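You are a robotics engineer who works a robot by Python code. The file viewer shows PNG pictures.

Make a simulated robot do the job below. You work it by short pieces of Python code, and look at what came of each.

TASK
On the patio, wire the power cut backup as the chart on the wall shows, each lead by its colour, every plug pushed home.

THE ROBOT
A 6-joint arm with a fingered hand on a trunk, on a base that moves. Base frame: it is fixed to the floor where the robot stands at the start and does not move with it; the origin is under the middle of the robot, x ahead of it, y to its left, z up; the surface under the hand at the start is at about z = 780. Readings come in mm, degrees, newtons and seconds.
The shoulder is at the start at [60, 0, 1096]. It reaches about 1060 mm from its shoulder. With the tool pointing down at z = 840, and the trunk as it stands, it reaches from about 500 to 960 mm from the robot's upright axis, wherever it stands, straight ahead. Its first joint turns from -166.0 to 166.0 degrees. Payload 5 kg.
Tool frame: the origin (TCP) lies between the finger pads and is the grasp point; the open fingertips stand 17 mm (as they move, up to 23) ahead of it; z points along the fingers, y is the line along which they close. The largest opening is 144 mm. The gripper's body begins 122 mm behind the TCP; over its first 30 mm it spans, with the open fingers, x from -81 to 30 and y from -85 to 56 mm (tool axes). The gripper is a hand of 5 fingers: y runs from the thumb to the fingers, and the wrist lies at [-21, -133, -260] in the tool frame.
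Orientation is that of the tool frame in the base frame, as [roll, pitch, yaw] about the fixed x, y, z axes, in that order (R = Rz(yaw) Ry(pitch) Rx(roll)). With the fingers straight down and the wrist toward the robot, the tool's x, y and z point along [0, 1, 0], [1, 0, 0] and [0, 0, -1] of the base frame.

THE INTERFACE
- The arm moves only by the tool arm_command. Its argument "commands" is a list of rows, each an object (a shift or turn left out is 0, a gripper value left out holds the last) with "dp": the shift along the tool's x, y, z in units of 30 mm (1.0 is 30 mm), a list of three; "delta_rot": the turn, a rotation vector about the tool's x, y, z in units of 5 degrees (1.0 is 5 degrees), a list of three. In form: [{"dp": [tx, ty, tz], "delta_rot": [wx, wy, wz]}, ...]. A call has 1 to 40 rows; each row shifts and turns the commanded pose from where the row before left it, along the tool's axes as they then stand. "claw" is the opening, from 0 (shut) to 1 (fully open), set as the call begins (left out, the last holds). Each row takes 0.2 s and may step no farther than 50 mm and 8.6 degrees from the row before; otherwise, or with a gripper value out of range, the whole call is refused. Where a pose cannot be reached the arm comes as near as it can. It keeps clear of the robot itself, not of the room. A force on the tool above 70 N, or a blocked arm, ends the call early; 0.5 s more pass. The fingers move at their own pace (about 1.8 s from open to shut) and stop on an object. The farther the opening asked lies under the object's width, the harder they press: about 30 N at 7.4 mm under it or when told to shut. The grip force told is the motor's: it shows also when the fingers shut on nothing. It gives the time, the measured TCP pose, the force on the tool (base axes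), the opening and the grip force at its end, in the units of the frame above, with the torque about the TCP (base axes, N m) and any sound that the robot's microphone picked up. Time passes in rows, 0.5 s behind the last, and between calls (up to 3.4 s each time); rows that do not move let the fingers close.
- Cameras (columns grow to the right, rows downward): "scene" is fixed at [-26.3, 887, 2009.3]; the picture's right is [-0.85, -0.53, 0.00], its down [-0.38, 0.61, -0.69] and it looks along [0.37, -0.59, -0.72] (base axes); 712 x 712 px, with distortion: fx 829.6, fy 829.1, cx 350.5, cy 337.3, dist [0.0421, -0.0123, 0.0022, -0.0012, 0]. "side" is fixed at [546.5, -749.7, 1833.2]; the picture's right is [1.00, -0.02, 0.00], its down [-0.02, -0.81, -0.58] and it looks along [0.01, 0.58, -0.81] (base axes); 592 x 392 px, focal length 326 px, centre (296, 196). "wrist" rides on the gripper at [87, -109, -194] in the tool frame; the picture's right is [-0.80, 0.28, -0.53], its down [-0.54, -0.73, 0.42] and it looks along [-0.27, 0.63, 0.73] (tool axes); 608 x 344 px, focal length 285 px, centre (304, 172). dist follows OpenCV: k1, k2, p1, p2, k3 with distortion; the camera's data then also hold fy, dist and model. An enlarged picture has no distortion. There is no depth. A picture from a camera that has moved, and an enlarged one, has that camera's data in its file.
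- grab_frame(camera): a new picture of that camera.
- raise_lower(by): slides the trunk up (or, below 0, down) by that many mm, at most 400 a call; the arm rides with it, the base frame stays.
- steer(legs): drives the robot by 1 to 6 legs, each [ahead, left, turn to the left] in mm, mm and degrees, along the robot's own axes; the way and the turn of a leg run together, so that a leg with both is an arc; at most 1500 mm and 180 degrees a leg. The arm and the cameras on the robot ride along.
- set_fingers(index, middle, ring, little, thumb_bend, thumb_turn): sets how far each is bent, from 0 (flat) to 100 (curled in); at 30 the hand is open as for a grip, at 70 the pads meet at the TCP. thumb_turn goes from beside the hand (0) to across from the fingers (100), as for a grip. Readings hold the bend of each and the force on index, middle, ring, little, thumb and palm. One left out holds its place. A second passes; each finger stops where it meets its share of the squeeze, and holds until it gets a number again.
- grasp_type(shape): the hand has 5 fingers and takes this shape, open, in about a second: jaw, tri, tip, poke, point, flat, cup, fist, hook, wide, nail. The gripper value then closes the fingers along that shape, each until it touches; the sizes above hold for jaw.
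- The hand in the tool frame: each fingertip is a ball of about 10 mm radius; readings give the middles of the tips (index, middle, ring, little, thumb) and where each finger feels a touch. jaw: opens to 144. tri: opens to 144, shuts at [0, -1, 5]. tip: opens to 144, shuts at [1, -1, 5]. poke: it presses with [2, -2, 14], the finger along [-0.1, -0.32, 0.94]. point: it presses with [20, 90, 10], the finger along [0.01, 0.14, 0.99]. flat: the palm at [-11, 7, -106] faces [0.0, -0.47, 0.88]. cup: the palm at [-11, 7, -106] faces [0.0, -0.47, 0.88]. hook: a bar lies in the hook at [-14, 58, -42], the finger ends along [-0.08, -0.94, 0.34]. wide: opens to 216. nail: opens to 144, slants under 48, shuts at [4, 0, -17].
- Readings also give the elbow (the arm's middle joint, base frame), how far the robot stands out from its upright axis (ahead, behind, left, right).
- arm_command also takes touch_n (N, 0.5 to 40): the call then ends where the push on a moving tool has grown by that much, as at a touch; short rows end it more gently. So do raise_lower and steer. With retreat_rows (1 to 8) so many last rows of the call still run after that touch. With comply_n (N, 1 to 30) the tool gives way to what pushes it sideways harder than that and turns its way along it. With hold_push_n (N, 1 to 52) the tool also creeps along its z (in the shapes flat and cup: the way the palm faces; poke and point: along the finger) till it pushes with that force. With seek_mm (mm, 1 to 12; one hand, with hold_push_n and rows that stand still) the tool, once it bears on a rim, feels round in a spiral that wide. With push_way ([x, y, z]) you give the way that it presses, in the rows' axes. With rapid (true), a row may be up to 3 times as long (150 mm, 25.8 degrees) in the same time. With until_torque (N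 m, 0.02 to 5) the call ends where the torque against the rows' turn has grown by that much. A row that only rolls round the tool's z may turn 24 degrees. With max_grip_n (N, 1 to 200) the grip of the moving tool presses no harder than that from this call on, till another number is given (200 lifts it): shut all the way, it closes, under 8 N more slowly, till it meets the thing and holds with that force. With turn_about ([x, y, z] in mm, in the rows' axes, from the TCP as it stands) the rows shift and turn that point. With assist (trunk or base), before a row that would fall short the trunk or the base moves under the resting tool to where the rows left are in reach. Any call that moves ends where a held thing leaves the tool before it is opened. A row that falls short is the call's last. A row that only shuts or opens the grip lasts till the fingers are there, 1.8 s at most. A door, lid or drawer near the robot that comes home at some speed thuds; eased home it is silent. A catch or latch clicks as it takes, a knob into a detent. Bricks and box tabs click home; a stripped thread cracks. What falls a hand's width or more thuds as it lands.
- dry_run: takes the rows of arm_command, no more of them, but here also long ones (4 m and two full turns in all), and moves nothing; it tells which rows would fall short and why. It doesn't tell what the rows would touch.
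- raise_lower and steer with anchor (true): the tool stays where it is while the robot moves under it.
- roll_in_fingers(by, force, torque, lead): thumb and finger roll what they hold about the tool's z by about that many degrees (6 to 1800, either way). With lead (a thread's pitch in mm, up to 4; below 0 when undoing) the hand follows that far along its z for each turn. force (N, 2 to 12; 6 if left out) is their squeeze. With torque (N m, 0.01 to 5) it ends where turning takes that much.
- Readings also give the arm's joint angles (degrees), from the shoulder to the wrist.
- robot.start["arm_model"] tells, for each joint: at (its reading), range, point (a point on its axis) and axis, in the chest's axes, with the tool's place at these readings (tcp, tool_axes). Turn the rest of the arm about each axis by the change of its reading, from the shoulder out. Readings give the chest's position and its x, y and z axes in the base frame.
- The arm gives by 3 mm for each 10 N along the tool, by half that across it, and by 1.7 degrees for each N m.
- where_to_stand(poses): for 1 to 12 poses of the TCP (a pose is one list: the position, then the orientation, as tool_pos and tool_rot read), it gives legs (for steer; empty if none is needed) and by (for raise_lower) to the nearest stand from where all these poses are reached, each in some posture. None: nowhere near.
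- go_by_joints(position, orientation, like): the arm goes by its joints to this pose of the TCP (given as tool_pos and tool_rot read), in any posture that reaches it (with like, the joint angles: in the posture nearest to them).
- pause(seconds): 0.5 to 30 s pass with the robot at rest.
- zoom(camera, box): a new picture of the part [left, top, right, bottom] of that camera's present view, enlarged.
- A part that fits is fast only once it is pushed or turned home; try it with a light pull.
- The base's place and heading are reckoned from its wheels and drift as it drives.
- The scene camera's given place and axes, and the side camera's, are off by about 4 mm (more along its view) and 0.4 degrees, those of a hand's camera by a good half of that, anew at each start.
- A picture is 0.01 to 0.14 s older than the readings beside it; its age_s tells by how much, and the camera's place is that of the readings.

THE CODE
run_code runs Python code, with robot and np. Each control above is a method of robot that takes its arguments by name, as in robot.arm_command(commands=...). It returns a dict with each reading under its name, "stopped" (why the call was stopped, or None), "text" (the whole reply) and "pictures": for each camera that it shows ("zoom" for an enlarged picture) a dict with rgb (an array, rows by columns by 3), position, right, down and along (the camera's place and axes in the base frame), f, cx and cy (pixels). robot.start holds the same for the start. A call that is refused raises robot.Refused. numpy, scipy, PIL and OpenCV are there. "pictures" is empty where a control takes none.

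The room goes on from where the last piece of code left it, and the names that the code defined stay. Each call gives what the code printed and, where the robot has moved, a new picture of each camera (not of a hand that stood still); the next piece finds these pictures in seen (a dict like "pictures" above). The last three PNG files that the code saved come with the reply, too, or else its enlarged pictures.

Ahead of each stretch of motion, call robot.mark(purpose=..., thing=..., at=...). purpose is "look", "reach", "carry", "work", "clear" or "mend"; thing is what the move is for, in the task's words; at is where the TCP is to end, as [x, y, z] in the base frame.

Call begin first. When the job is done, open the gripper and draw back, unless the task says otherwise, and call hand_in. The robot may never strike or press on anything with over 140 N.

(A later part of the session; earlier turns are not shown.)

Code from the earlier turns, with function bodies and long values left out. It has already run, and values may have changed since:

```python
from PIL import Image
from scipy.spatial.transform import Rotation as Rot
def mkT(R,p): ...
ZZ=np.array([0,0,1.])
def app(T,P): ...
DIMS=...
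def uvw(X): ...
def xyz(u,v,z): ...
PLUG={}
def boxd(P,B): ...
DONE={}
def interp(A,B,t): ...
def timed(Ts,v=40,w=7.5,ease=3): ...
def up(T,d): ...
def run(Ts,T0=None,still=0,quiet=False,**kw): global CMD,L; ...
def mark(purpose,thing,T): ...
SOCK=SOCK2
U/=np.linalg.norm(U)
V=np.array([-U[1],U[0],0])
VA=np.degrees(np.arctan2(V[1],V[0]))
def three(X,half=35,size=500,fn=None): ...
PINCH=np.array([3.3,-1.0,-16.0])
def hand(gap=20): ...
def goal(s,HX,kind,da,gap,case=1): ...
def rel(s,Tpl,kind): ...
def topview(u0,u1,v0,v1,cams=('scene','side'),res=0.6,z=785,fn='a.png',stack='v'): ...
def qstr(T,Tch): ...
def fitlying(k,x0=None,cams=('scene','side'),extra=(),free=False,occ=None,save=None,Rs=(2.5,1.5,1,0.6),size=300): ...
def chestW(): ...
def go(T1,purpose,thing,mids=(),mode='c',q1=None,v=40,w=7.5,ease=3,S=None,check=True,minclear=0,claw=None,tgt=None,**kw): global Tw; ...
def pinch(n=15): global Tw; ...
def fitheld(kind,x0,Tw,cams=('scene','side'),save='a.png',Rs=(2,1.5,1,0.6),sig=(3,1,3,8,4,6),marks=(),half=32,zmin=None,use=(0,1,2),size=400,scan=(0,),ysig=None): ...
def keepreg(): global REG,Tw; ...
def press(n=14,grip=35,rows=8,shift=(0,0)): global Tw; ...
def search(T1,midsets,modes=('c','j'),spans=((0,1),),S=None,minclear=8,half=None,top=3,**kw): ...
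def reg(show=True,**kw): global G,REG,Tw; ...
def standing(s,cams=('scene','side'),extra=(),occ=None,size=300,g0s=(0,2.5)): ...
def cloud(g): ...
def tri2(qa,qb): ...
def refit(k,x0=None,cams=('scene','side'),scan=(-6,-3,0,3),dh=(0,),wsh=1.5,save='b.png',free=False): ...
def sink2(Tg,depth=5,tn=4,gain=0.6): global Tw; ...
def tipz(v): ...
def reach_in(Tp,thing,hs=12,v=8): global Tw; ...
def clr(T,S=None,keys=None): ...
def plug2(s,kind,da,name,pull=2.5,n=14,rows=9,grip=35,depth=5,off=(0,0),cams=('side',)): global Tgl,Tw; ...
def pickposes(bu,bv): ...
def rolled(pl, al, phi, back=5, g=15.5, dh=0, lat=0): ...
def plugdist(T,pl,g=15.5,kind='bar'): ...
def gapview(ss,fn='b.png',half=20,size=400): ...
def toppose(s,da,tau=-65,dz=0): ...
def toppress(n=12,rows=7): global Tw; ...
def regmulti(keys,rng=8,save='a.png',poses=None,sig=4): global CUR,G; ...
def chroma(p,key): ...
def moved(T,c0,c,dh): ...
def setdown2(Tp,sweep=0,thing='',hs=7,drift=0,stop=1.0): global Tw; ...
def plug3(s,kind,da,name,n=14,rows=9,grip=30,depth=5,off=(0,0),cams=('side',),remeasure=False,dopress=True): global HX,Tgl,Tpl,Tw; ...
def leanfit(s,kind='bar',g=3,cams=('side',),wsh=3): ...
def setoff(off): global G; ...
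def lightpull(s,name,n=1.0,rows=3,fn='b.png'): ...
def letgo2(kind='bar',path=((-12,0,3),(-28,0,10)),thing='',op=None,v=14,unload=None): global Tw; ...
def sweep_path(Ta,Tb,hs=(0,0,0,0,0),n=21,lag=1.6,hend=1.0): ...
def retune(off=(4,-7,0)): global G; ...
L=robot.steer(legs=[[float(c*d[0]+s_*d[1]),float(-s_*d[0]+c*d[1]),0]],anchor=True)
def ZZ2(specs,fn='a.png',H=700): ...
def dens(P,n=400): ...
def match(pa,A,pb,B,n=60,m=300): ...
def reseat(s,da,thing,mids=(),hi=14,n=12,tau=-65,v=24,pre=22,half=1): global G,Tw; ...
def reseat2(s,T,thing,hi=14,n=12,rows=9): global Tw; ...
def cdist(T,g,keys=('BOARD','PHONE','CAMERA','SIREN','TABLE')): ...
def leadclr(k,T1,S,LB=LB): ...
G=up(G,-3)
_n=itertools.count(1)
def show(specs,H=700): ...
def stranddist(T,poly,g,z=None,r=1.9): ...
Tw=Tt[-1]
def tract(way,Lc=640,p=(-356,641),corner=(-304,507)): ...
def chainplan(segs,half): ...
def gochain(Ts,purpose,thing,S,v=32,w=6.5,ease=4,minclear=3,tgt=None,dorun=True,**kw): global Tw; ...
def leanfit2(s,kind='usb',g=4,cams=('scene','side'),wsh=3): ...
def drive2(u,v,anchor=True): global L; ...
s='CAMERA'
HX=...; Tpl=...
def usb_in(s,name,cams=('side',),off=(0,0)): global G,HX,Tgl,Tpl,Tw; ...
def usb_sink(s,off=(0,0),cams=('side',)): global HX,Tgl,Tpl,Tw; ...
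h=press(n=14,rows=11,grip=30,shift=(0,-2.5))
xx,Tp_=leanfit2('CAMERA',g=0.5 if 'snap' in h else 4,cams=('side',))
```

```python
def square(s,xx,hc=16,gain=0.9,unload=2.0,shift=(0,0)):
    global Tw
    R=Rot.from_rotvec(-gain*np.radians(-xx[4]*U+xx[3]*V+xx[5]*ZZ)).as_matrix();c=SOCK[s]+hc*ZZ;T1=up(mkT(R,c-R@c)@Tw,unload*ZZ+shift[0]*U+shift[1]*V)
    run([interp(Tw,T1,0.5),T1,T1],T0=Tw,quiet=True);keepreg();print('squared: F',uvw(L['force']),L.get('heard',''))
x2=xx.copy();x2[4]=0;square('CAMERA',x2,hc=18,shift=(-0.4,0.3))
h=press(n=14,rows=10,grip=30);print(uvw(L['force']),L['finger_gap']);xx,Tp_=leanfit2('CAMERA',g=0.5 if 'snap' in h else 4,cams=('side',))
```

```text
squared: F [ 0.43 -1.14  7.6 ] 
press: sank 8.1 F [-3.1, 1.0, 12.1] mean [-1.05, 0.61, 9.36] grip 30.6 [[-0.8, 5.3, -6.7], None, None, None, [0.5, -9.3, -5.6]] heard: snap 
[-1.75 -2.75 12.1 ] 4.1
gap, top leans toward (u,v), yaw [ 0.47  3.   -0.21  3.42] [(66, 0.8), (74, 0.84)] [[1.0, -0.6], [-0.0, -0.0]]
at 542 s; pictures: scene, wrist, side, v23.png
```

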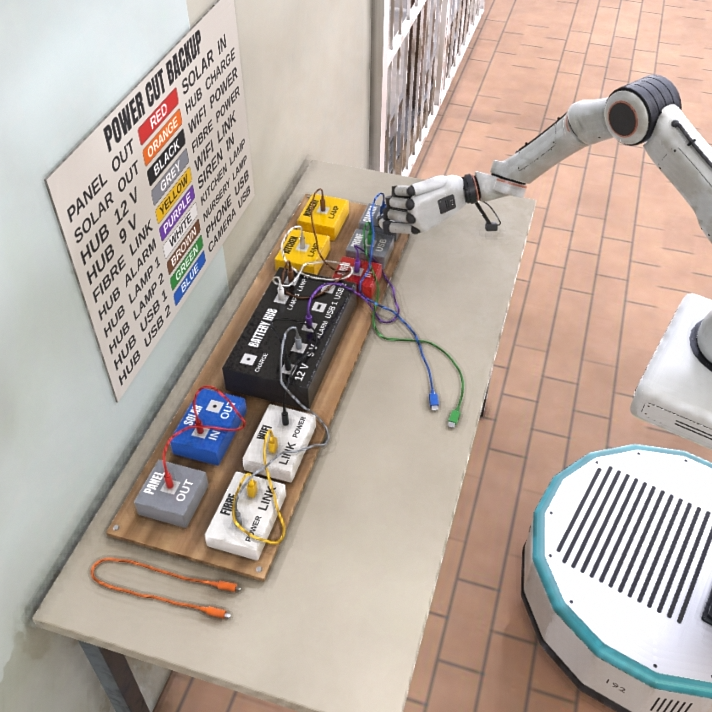

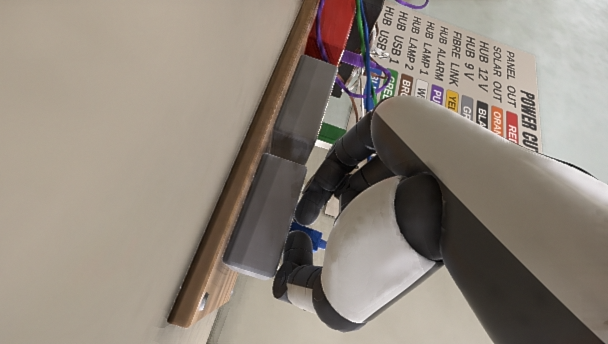

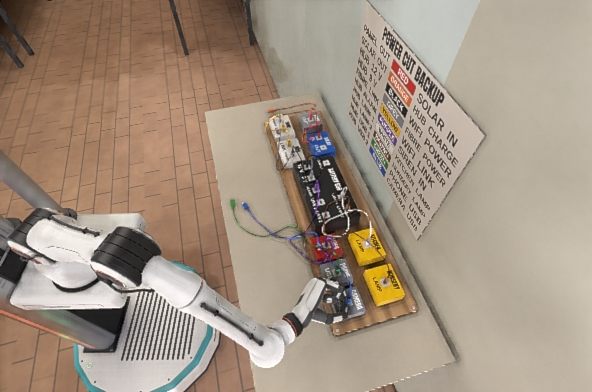

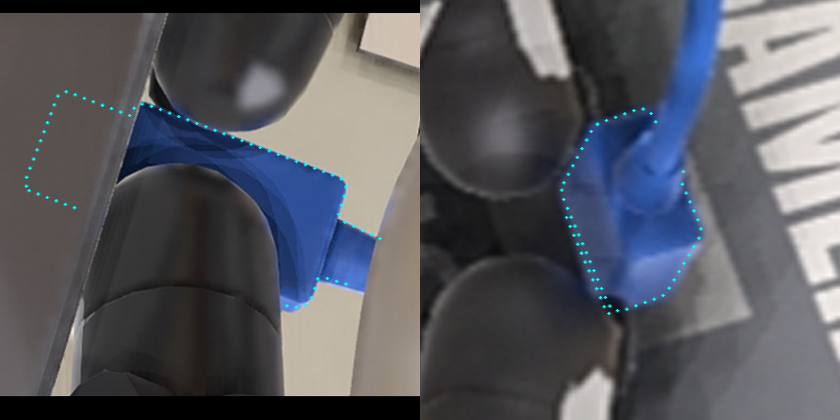

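```python
DONE['CAMERA']='bl1'
letgo2('usb',path=((-12,0,3),(-32,-6,16),(-70,-14,48)),thing='blue plug in CAMERA USB',op=21)
reg(rng=8);gapview(['CAMERA','PHONE'],fn='v%d.png'%next(_n),half=14,size=450);CUR=None;standing('CAMERA')
ims=[]
for k_,uv_,a in(('gr1',(122,298),177),('bl2',(149,344),198)):
    CUR=k_[:2];p=xyz(*uv_,783.5);x_,im=fitlying(k_,[p[0],p[1],783.5,a+VA-90],size=240);PLUG[k_]=x_[:4];ims.append(im)
Image.fromarray(np.hstack(ims)).save('v%d.png'%next(_n))
g1=PLUG['gr1'].copy();bs=[(175,353),(215,368),(250,390),(290,412)]
for al in(24,27):
  for phi in(0,-3,-5):
    for yaw in(0,-8):
      p2=g1.copy();p2[3]+=yaw;T=rolled(p2,al,phi,back=5,g=21,lat=-0.3*phi/-1*0);print(al,phi,yaw,plugdist(T,g1,21,'usb'),plugdist(T,PLUG['bl2'],21,'usb'),stranddist(T,bs,21),qstr(T,chestW()))
```

```text
t544.5 pinch[ 627.4 -458.4  884. ] psi/tau[ 89.8 -70. ] F[-0.5, 0.0, -0.3] Tq[-0.02, -0.03, 0.02] gap21.1 grip0.0 ff[0.0, 0.0, 0.0, 0.1, 0.1] tips[[3.2, 21.6, -14.6], [3.4, -22.3, -18.3]] q[ 27  49  98 -55 -78 -19] err[-2.8  1.5 -2.1] [0.3 0.2 0.4]  {"joints allow a turn about the tool's z of": [240.0, -90.0]}
pnp [-0.07 -0.6  -0.43 -0.01 -0.29  0.02] sd [0.79 0.32 0.19] PHONE:0.8 CAMERA:1.0 
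CAMERA gap 0.6 lean [1.6 0.4] [(93, 0.31), (75, 0.87)]
gr1 [318.59 -39.97 783.26 100.3   -0.06   0.  ] uv [118.81 298.29 783.26] ang 176 [(129, 0.92), (146, 0.89)]
bl2 [370.56 -55.79 783.63 123.82   0.18  -0.  ] uv [147.19 344.62 783.63] ang -161 [(130, 0.79), (148, 0.96)]
24 0 0 3.8 -2.3 19.4 [-29, 26, 140, 156, 33, -146] / [-29, 26, 139, -7, -33, 51] self105 arm192
24 0 -8 3.4 -3.8 17.7 [-33, 25, 141, 174, 34, -153]x / [-33, 25, 141, 11, -34, 45] self108 arm198
24 -3 0 3.6 -0.2 21.4 [-29, 26, 141, 159, 38, -152] / [-29, 26, 141, -1, -38, 48] self104 arm190
24 -3 -8 3.0 -0.8 20.6 [-34, 26, 142, 175, 39, -157]x / [-34, 26, 142, 15, -39, 43] self105 arm197
24 -5 0 3.2 1.6 22.7 [-30, 27, 142, 160, 42, -155] / [-30, 27, 142, 2, -42, 47] self103 arm189
24 -5 -8 2.8 1.2 22.6 [-35, 26, 143, 176, 43, -159]x / [-35, 26, 143, 18, -43, 43] self96 arm197
27 0 0 3.8 -2.4 18.0 [-27, 27, 140, 150, 37, -142] / [-27, 27, 140, -11, -37, 57] self100 arm186
27 0 -8 3.3 -3.8 16.3 [-31, 26, 142, 167, 37, -148]x / [-31, 26, 141, 6, -37, 51] self103 arm193
27 -3 0 3.6 0.2 19.7 [-27, 28, 141, 153, 42, -148] / [-27, 28, 141, -6, -42, 54] self98 arm185
27 -3 -8 3.0 -0.9 19.2 [-32, 27, 143, 169, 42, -152]x / [-32, 27, 143, 11, -42, 50] self101 arm193
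27 -5 0 3.2 1.6 20.8 [-28, 28, 142, 154, 45, -151] / [-28, 28, 142, -2, -45, 52] self97 arm184
27 -5 -8 2.8 1.0 21.1 [-33, 28, 143, 169, 46, -155]x / [-33, 28, 143, 13, -46, 49] self94 arm192
at 545 s; pictures: scene, wrist, side, v24.png, v25.png
```

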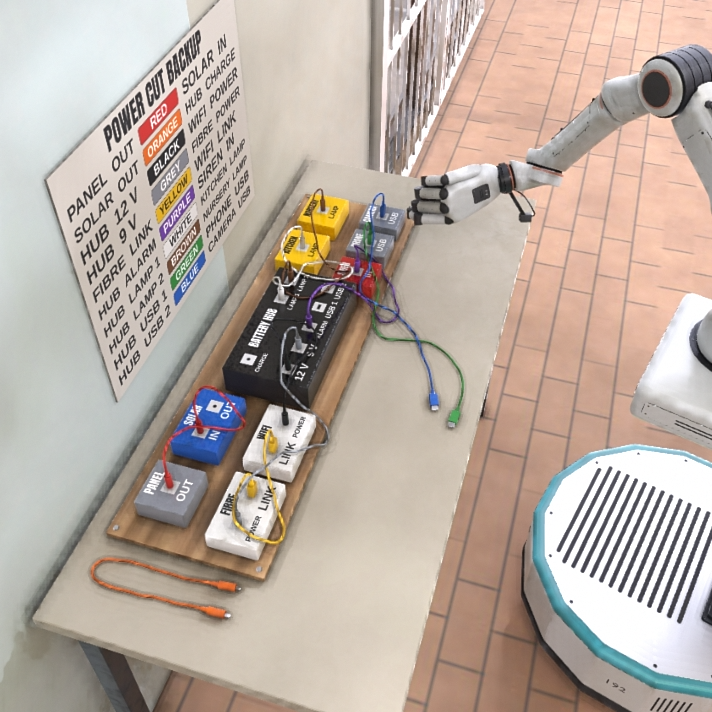

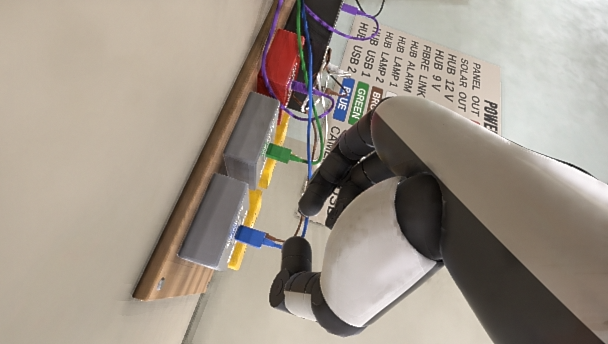

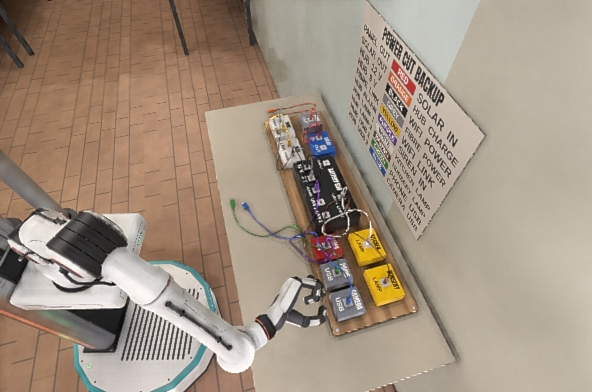

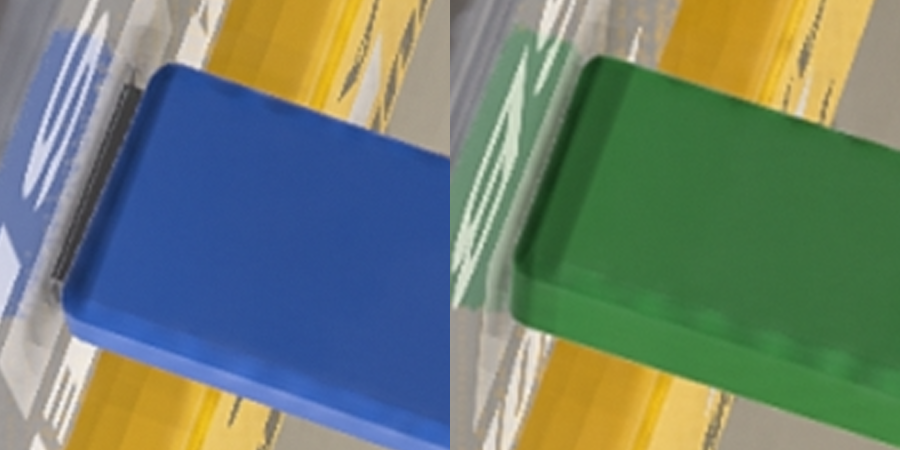

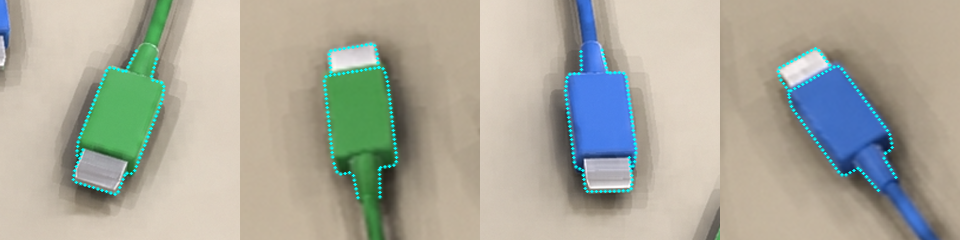

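```python
def regrip(s,kind,da,thing,op,HXr=None,pre=24,rise=10,mids=(),v=16,n=15,half=None,purpose='work',minclear=0):
    global Tw
    HXr=np.array([7.0,-0.8,-12.5,23,0,0]) if HXr is None else HXr
    T=goal(s,HXr,kind,da,-DIMS[kind]['nL']+1);h=T[:3,2].copy();h[2]=0;h/=np.linalg.norm(h)
    sv=DONE.pop(s)
    try:
        print('clear',clr(T,hand(op))[:3]);half=half or np.sign(L['joint angles'][5])
        k=search(T,[list(mids)+[app(T,PINCH)-h*pre+rise*ZZ]],modes=('j',),S=hand(op),minclear=minclear,lift=(0,0,0),pre=tuple(-h*9+1.0*ZZ),half=half,top=1)
        ok=k is not None and go(T,purpose,thing,S=hand(op),minclear=minclear,v=v,w=5,ease=3,claw=op,**k)
    finally: DONE[s]=sv
    keepreg();print(L['force'],L.get('touch'));return ok
ok=regrip('CAMERA','usb',0,'blue plug in CAMERA USB',21);three(SOCK['CAMERA']+15*ZZ,half=28,size=420,fn='v%d.png'%next(_n))
```

```text
clear [(6.3, 'CAMERA'), (11.6, 'PHONE'), (30.1, 'plug PHONE')]
141 mids 0 j  {'ok': True, 'q': [24, 66, 64, -74, -83, 1], 'marg': 49, 'jump': 1, 'clear': (9.2, 'CAMERA', (8, 48, -31)), 'arm': 131, 'selfc': 125, 'rot': 17, 'jt': 99, 'mid': (26.3, 'CAMERA')}
605,493,880 ψ89 τ-70 e4 | 606,509,874 ψ91 τ-70 e3 | 608,524,868 ψ94 τ-70 e3 | 609,539,862 ψ97 τ-69 e2 | 610,550,857 ψ100 τ-68 e1 | 610,561,850 ψ102 τ-67 e0 | 610,569,846 ψ104 τ-67 e0 | 610,578,845 ψ104 τ-67 e0
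8 {'ok': True, 'q': [24, 66, 64, -74, -83, 1], 'marg': 49, 'jump': 0, 'clear': (9.2, 'CAMERA', (8, 48, -31)), 'arm': 131, 'selfc': 125, 'rot': 17, 'jt': 99, 'mid': (25.3, 'CAMERA')}
t546.6 pinch[ 711.  -438.6  848.4] psi/tau[105.  -66.4] F[-0.8, 0.2, 0.4] Tq[0.02, -0.02, 0.02] gap21.1 grip0.1 ff[0.0, 0.1, 0.1, 0.0, 0.1] tips[[3.2, 21.6, -14.6], [3.4, -22.3, -18.3]] q[ 24  67  63 -74 -82   2] err[-2.1  6.7  2.9] [0.1 0.7 0.5]  {"joints allow a turn about the tool's z of": [220.0, -100.0]}
[-0.8, 0.2, 0.4] None
at 547 s; pictures: scene, wrist, side, v26.png
```

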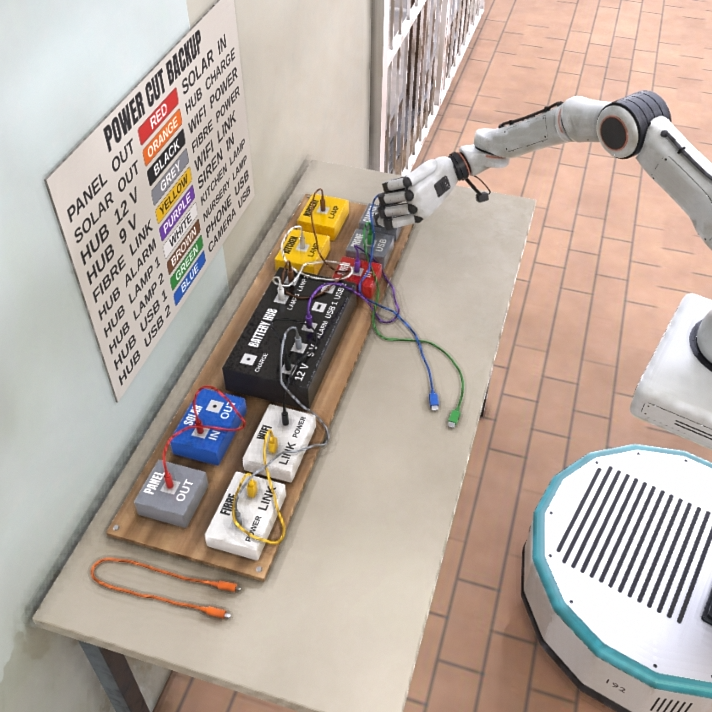

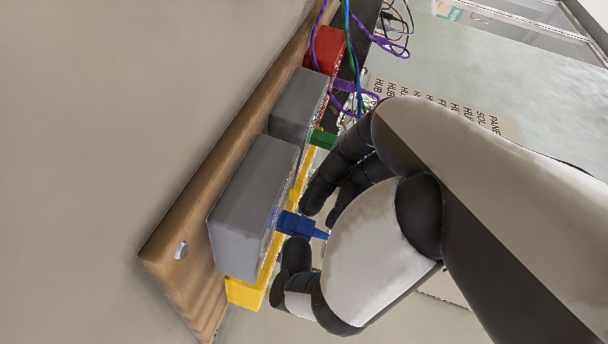

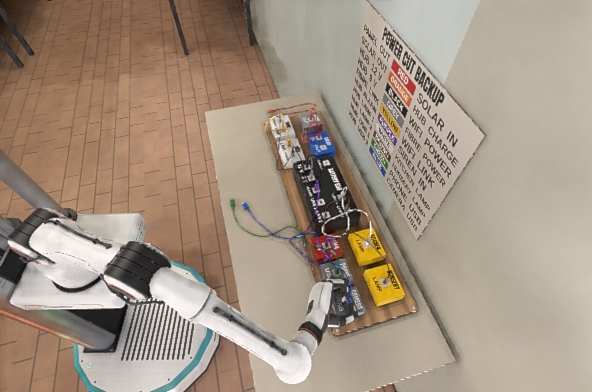

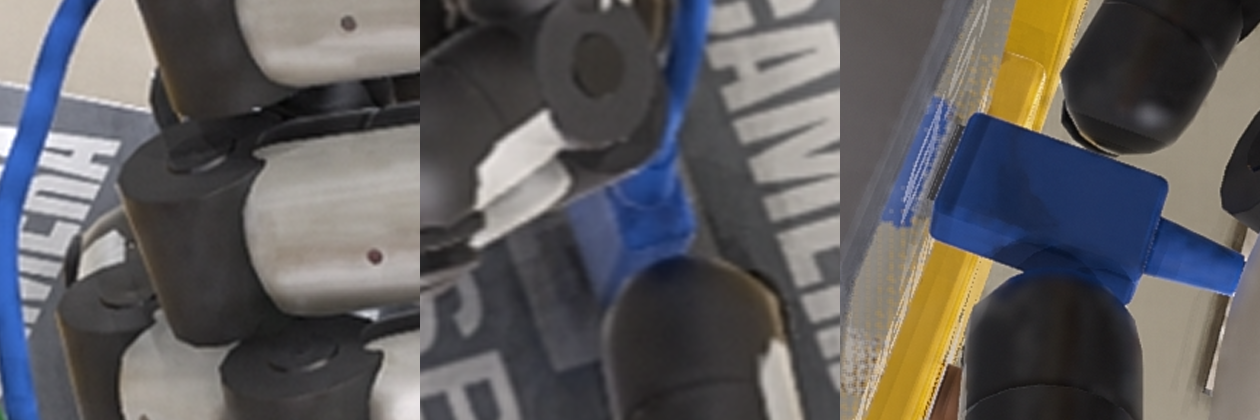

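```python
h=press(n=15,rows=12,grip=35);print(uvw(L['force']),L['finger_gap']);gapview(['CAMERA'],fn='v%d.png'%next(_n),half=16,size=450)
```

```text
press: sank 2.8 F [0.9, 0.1, 15.1] mean [0.24, 1.66, 14.41] grip 30.0 [[3.8, 6.8, -17.0], None, None, None, [2.0, -7.2, -19.4]] heard:  
[ 0.13  0.9  15.1 ] 11.3
at 550 s; pictures: scene, wrist, side, v27.png
```

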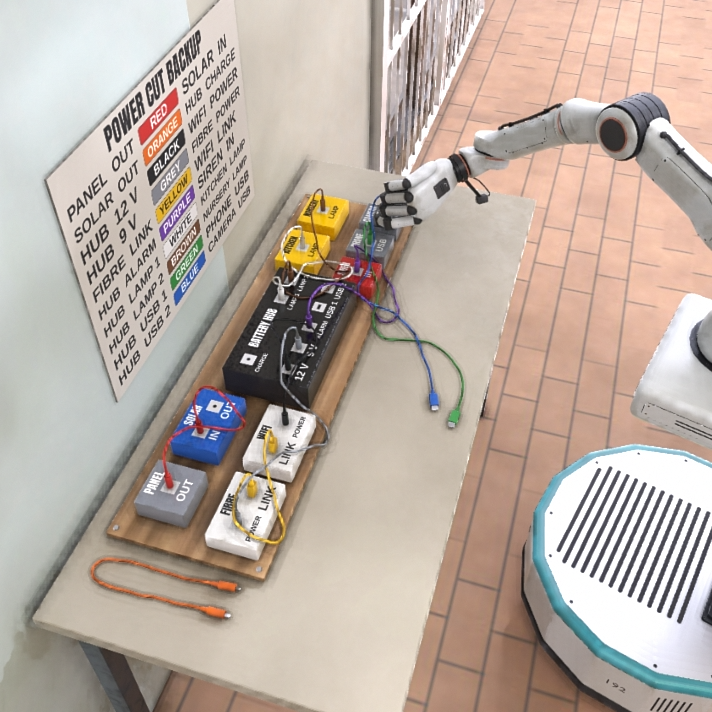

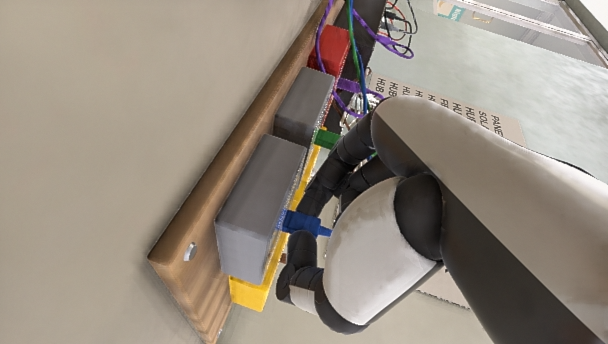

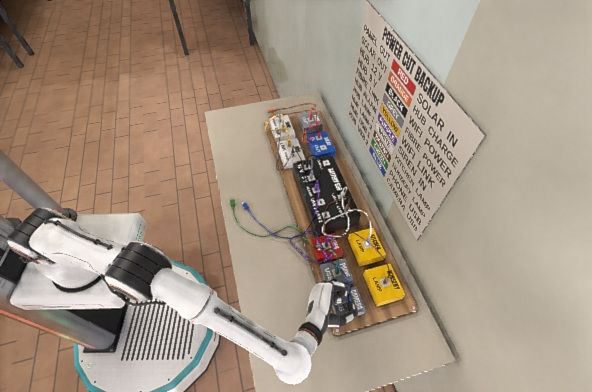

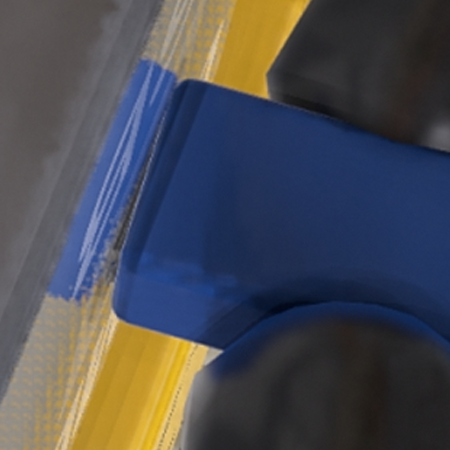

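```python
h=press(n=15,rows=4,grip=35,shift=(1.0,0));print(uvw(L['force']));gapview(['CAMERA'],fn='v%d.png'%next(_n),half=16,size=450)
letgo2('usb',path=((-16,0,2),(-36,-6,14),(-70,-12,46)),thing='blue plug in CAMERA USB',op=22)
reg(rng=8);gapview(['CAMERA','PHONE'],fn='v%d.png'%next(_n),half=14,size=450)
```

```text
press: sank 2.1 F [1.4, 1.6, 14.9] mean [0.68, 1.89, 14.82] grip 30.1 [[4.1, 8.1, -16.8], None, None, None, [1.2, -7.8, -18.7]] heard:  
[-1.2   1.76 14.9 ]
t553.8 pinch[ 645.6 -471.7  886.1] psi/tau[105.5 -66.7] F[-0.3, 0.2, 0.7] Tq[0.01, -0.03, 0.02] gap22.5 grip0.1 ff[0.1, 0.0, 0.0, 0.0, 0.1] tips[[5.4, 22.3, -16.2], [3.4, -21.3, -18.1]] q[ 29  56  78 -74 -87  -2] err[-4.8  3.1 -3.3] [ 0.1 -0.1  1. ]  {"joints allow a turn about the tool's z of": [230.0, -110.0]}
pnp [ 1.25 -0.87 -0.53  0.05  0.2   0.03] sd [0.42 0.31 0.11] SIREN:0.9 PHONE:0.8 KITCHEN:0.8 CAMERA:0.8 NURSERY:0.8
at 554 s; pictures: scene, wrist, side, v28.png, v29.png
```

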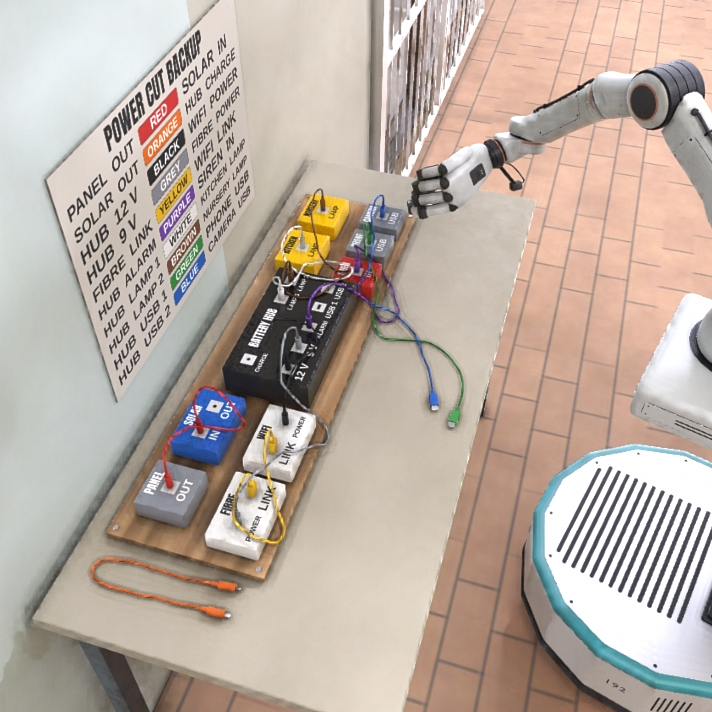

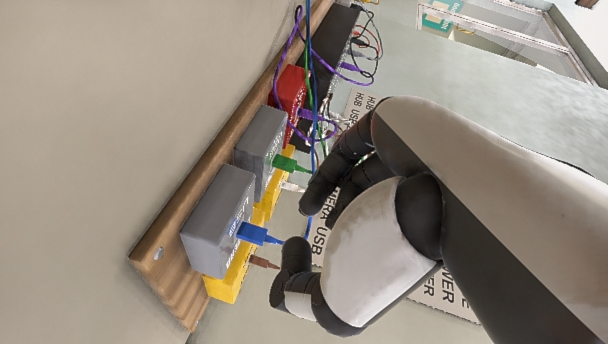

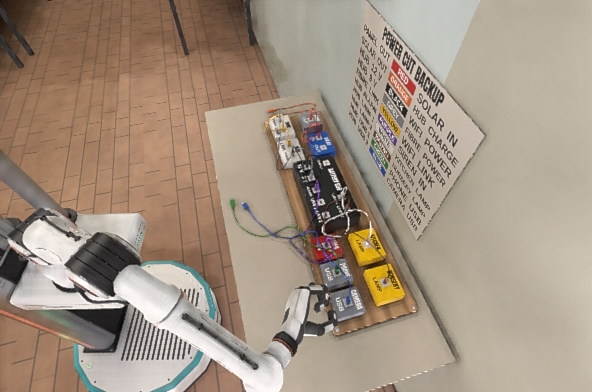

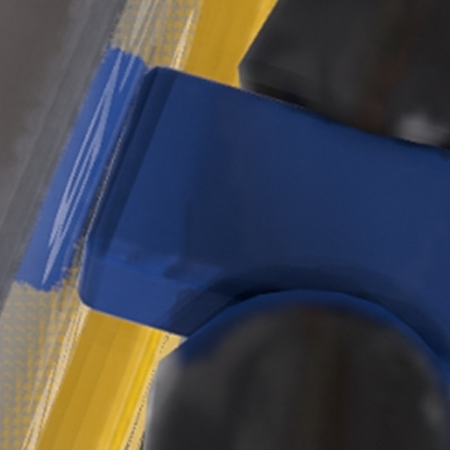

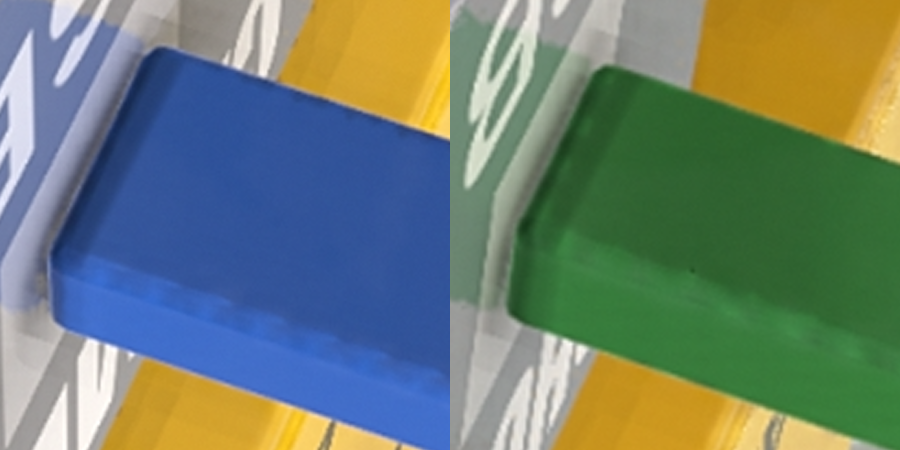

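```python
def nbclr(T,s,g=8,kind='bar'):
    P=uvw(app(T,cloud(g)))-uvw(SOCK[s])
    if kind=='bar': r=np.hypot(P[:,0],P[:,1]);d1=np.hypot(np.maximum(r-5.9,0),np.maximum(P[:,2]-27.5,0))+np.minimum(np.maximum(r-5.9,P[:,2]-27.5),0)
    else: d1=boxd(P,np.array([[-7.9,-3.8,-5],[7.9,3.8,27.6]]))
    return round(float(d1.min()),1)
for roll in(0,-6,-12):
    HXq=np.array([3,-0.6,-4,22,-2,roll]);print(roll,'USB1|ALARM',nbclr(goal('USB1',HXq,'usb',0,-9),'ALARM'),'USB2|USB1',nbclr(goal('USB2',HXq,'usb',0,-9),'USB1',kind='usb'))
show([('scene',[295,255,375,335]),('side',[300,178,360,238])],H=800)
Ta=rolled(g1,26,-5,back=5.5,g=21,lat=-0.8);Th=up(Ta,24);print(plugdist(Ta,g1,21,'usb'),plugdist(Ta,PLUG['bl2'],21,'usb'))
k=search(Th,[[xyz(480,400,900),xyz(250,330,880)]],modes=('j',),S=hand(21),minclear=8,lift=(0,0,0),pre=(0,0,22),half=-1)
```

```text
0 USB1|ALARM 8.8 USB2|USB1 5.4
-6 USB1|ALARM 5.6 USB2|USB1 1.9
-12 USB1|ALARM 3.3 USB2|USB1 -0.3
4.0 1.5
5629 mids 0 j  {'ok': True, 'q': [-29, 23, 143, -2, -40, 50], 'marg': 0, 'jump': 3, 'clear': (31.8, 'TABLE', (1, -54, -33)), 'arm': 169, 'selfc': 103, 'rot': 123, 'jt': 359, 'mid': (66.2, 'TABLE')}
623,509,882 ψ104 τ-66 e0 | 564,454,894 ψ92 τ-57 e13 | 497,409,899 ψ74 τ-43 e24 | 410,372,897 ψ50 τ-21 e28 | 322,348,889 ψ32 τ0 e26 | 230,324,876 ψ18 τ16 e18 | 146,302,855 ψ13 τ23 e9 | 124,297,815 ψ10 τ26 e5
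at 554 s; pictures: v30.png
```

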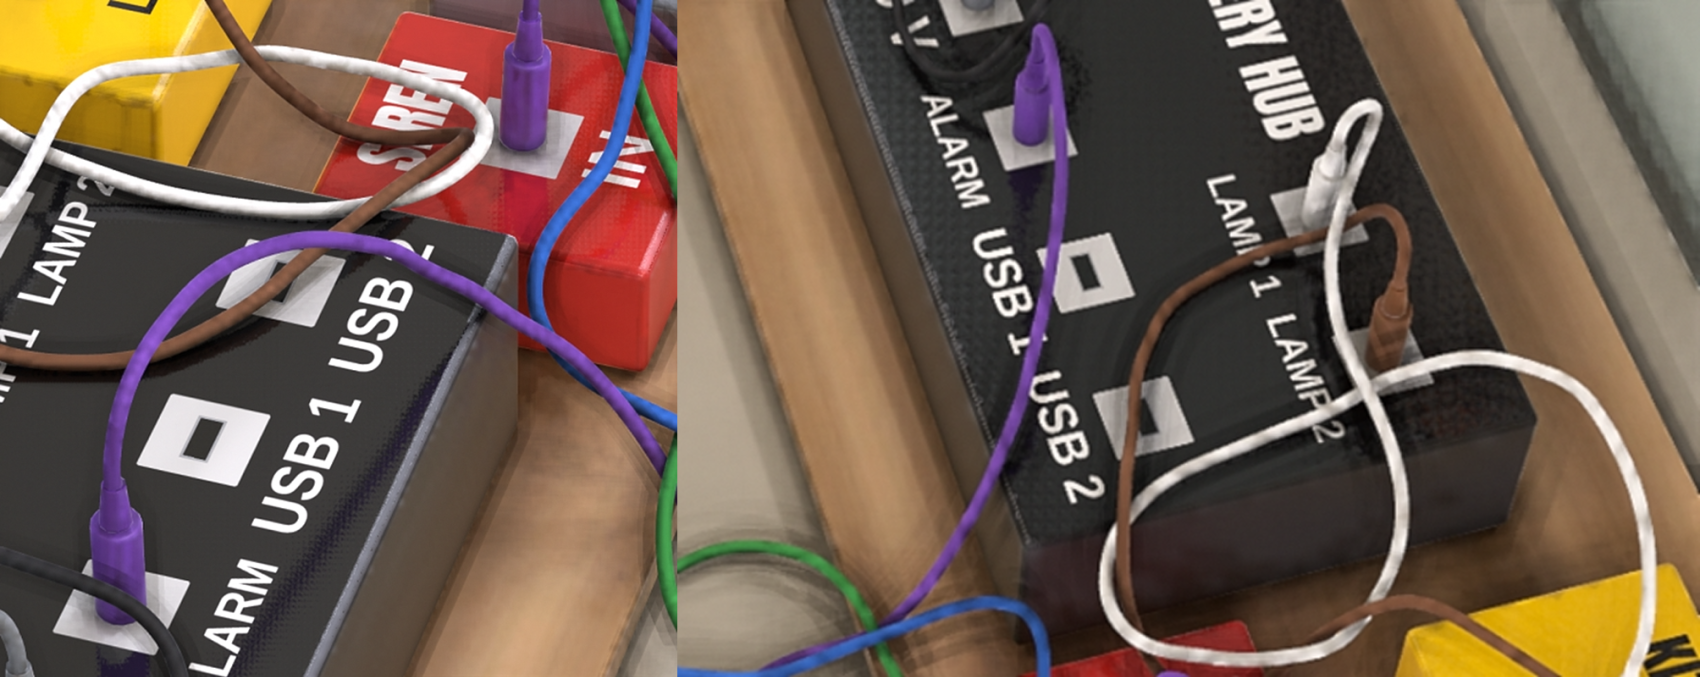

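```python
Th=up(Ta,20)
k=search(Th,[[xyz(480,410,895),xyz(260,345,858)],[xyz(480,420,895),xyz(270,370,860)]],modes=('j',),S=hand(21),minclear=8,lift=(0,0,0),pre=tuple(8*ZZ+6*U),half=-1)
if k:
    go(Th,'reach','green lead, free plug',S=hand(21),v=34,w=7,ease=4,tgt=Ta,**k)
    keepreg();reg(rng=10);CUR='gr';regmulti(['gr1','bl2'],rng=8,save='v%d.png'%next(_n));x_=refit('gr1',cams=('scene','side'),scan=(-2,0,2))
```

```text
604 mids 1 j  {'ok': True, 'q': [-29, 24, 143, -2, -41, 50], 'marg': 3, 'jump': 3, 'clear': (28.0, 'TABLE', (1, -54, -33)), 'arm': 169, 'selfc': 102, 'rot': 122, 'jt': 336, 'mid': (43.0, 'TABLE')}
607 mids 0 j  {'ok': True, 'q': [-29, 24, 143, -2, -41, 50], 'marg': 2, 'jump': 3, 'clear': (28.0, 'TABLE', (1, -54, -33)), 'arm': 169, 'selfc': 102, 'rot': 122, 'jt': 339, 'mid': (43.6, 'TABLE')}
623,509,882 ψ104 τ-66 e0 | 562,463,892 ψ94 τ-57 e12 | 495,426,894 ψ77 τ-45 e23 | 411,400,888 ψ55 τ-24 e29 | 328,385,873 ψ36 τ-2 e28 | 244,358,854 ψ20 τ15 e19 | 169,315,836 ψ13 τ23 e10 | 124,297,811 ψ10 τ26 e5
23 {'ok': True, 'q': [-29, 24, 143, -2, -41, 50], 'marg': 3, 'jump': 2, 'clear': (28.0, 'TABLE', (1, -54, -33)), 'arm': 169, 'selfc': 102, 'rot': 122, 'jt': 336, 'mid': (43.5, 'TABLE')}
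t558.7 pinch[311.7 -43.1 811.8] psi/tau[10.8 25.7] F[-0.8, 0.5, -0.4] Tq[0.0, 0.03, 0.0] gap22.5 grip0.1 ff[0.1, 0.1, 0.1, 0.1, 0.1] tips[[5.4, 22.3, -16.2], [3.4, -21.3, -18.1]] q[-28  25 142  -1 -42  50] err[-7.1  2.3  0.1] [-0.4 -0.2  0.5]  {"joints allow a turn about the tool's z of": [30.0, -240.0]}
pnp [-1.11  2.53  3.51 -0.11  0.25  0.08] sd [0.07 0.11 0.1 ] 12V:0.9 9V:0.7 ALARM:0.8 USB1:1.0 LAMP1:0.8 USB2:0.7 LAMP2:0.8 KITCHEN:0.8 F_LINK:0.8 W_LINK:0.8 W_POW:0.9 SIREN:0.8 
gr1 [0.3 0.5] [(101, 0.92)]; bl2 [ 0.8 -0.2] [(36, 0.53)]; 
regmulti [-0.21 -0.48 -0.18 -0.    0.    0.  ] res [0. 0.] offset [ 8.44  0.39 -1.22]
gr1 [318.78 -40.26 782.87 100.48  -0.12  -0.01] uv [119.13 298.41 782.87] ang 176 [(129, 0.76), (101, 0.91)] [[-0.0, -0.0], [-0.0, -0.0], [-0.3, -0.2]]
at 559 s; pictures: scene, wrist, side, v31.png, b.png
```

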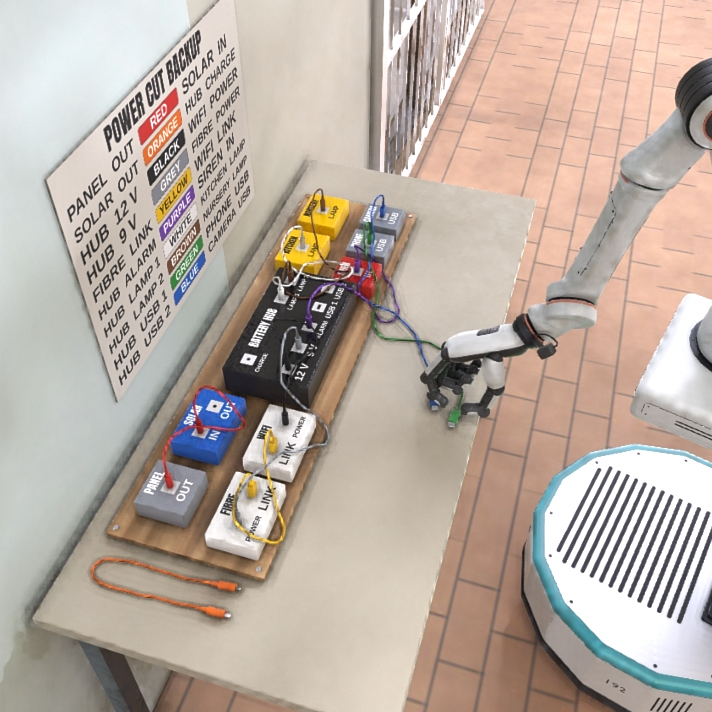

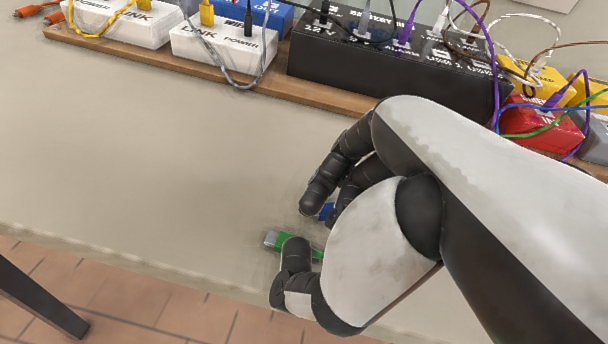

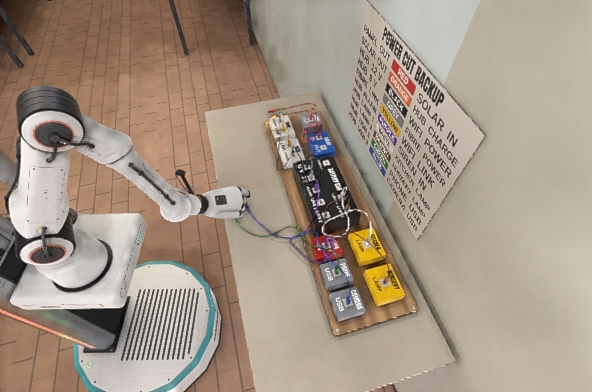

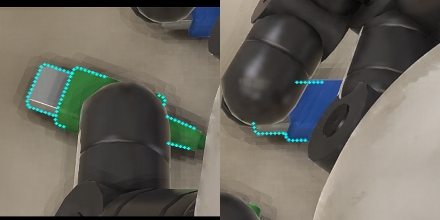

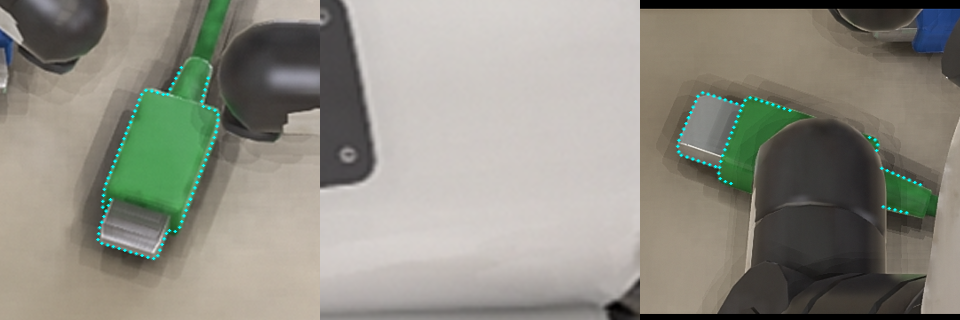

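```python
g1=x_[:4].copy();Ta=rolled(g1,26,-5,back=5.5,g=22,lat=-1.0)
setdown2(Ta,0,'green lead, free plug',hs=6,stop=0.8);reg()
HX,Tpl=fitheld('usb',[4.5,0,-6.5,26,0,5],Tw,scan=(-3,0,3),cams=('scene',),sig=(3,3,3,3,8,6),save='v%d.png'%next(_n))
```

```text
set: F [-0.2, 0.3, -0.6] None 
down: dz 0.7 [0.1, -0.7, 3.0] [None, None, None, None, [-2.8, -25.0, -7.7]] (True, False)
pnp [ 0.78  0.15 -0.73  0.03  0.02  0.08] sd [0.08 0.14 0.09] 12V:0.9 9V:0.7 ALARM:0.8 USB1:1.0 LAMP1:0.8 USB2:0.8 LAMP2:0.9 KITCHEN:0.7 W_LINK:0.8 W_POW:0.9 SIREN:0.7 
held [ 4.36 -1.   -6.45 26.44 -0.09 -0.89] back 5.2 [(140, 0.9), (130, 0.91)] [[-0.0, 0.0], [-0.1, -0.0]]
at 561 s; pictures: scene, wrist, side, v32.png
```

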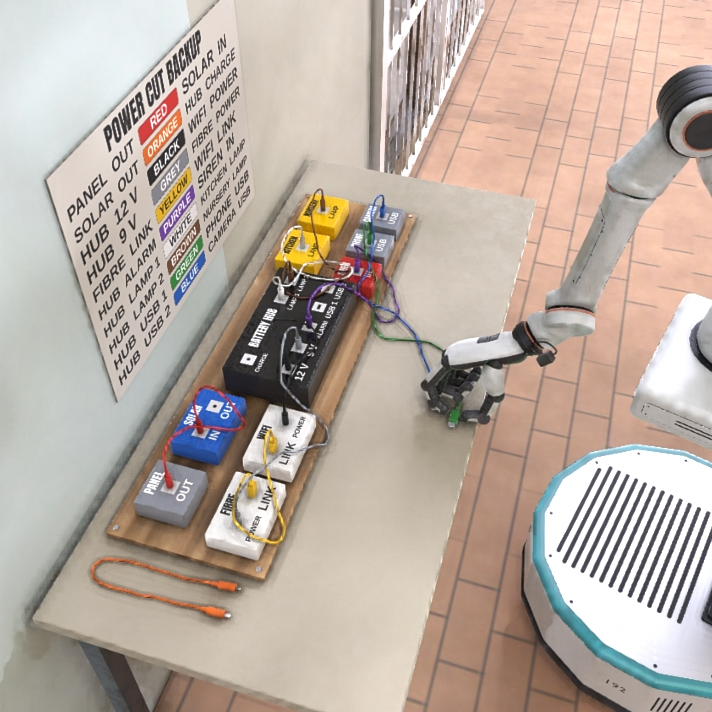

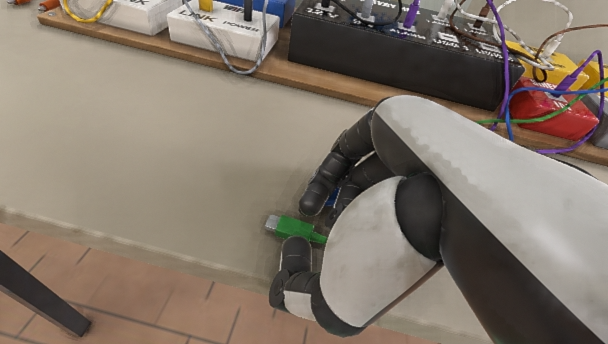

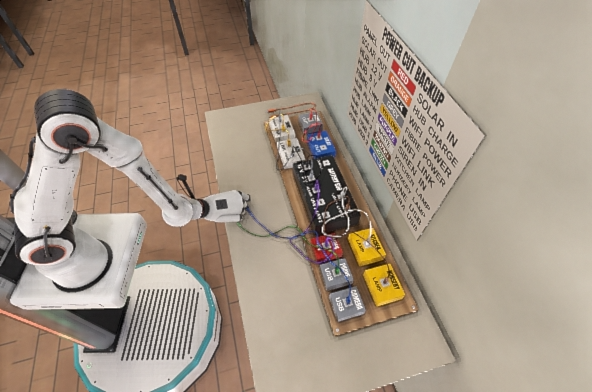

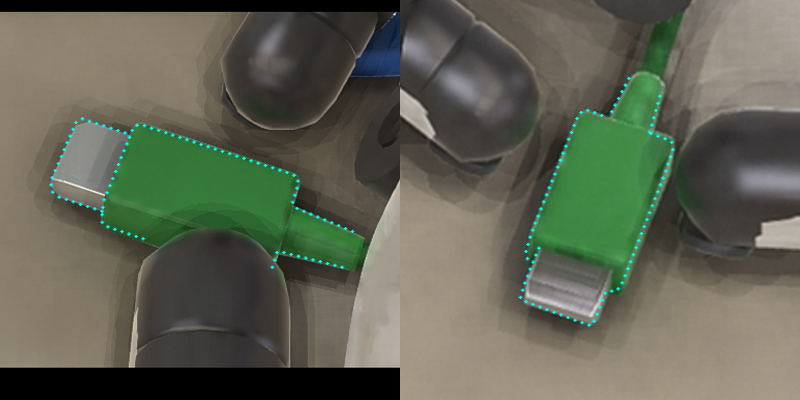

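```python
pinch(18);HX,Tpl=fitheld('usb',[4.3,-0.8,-6.8,26,-2,-1],Tw,scan=(-2,0,2),cams=('scene',),sig=(3,1.5,3,4,6,6),save='v%d.png'%next(_n))
s='USB1';HXp=np.array([3.8,-0.8,-5,24,-2,-6.]);Tg=goal(s,HXp,'usb',0,19);print(clr(goal(s,HXp,'usb',0,-9),hand(8)),qstr(Tg,chestW()))
k=search(up(Tg,3),[[xyz(165,370,880),xyz(225,500,968),xyz(252,600,972)]],modes=('j',),S=hand(8),minclear=-3,lift=tuple(20*ZZ+4*V),pre=tuple(35*ZZ+6*V),half=-1)
```

```text
t562.9 pinch[311.2 -44.8 791.8] psi/tau[10.7 26.2] F[-1.5, 0.1, 5.3] Tq[-0.03, 0.06, 0.01] gap10.4 grip17.8 ff[15.7, 0.1, 0.0, 0.0, 17.1] tips[[3.8, 13.8, -16.0], [2.9, -17.8, -18.5]] q[-28  29 142   0 -46  50] err[-7.6  0.3  0. ] [-0.  -0.   0.4]  {'mean force': [-0.39, -0.14, 2.87], 'touch': [[-0.5, 6.7, -9.7], None, None, None, [-0.9, -9.7, -8.3]], "joints allow a turn about the tool's z of": [30.0, -240.0]}
held [ 4.41 -1.16 -6.59 26.06 -2.69  1.52] back 5.1 [(119, 0.89), (98, 0.9)] [[0.0, -0.0], [-0.0, 0.0]]
[(3.6, 'plug ALARM'), (6.7, 'HUB'), (7.1, 'relief ALARM'), (44.8, 'plug 9V')] [-9, 42, 102, 110, 56, 122] / [-9, 42, 102, -41, -56, -28] self149 arm187
493 mids 0 j  {'ok': True, 'q': [-9, 42, 102, -41, -56, -28], 'marg': 4, 'jump': 2, 'clear': (7.2, 'TABLE', (1, -48, -33)), 'arm': 185, 'selfc': 99, 'rot': 118, 'jt': 241, 'mid': (38.2, 'relief ALARM')}
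123,297,791 ψ10 τ26 e5 | 130,314,832 ψ13 τ24 e9 | 161,364,875 ψ24 τ14 e19 | 194,425,929 ψ45 τ-10 e28 | 220,486,965 ψ68 τ-36 e26 | 243,568,971 ψ87 τ-56 e15 | 252,603,961 ψ96 τ-65 e4 | 252,600,905 ψ98 τ-66 e2
at 563 s; pictures: scene, wrist, side, v33.png
```

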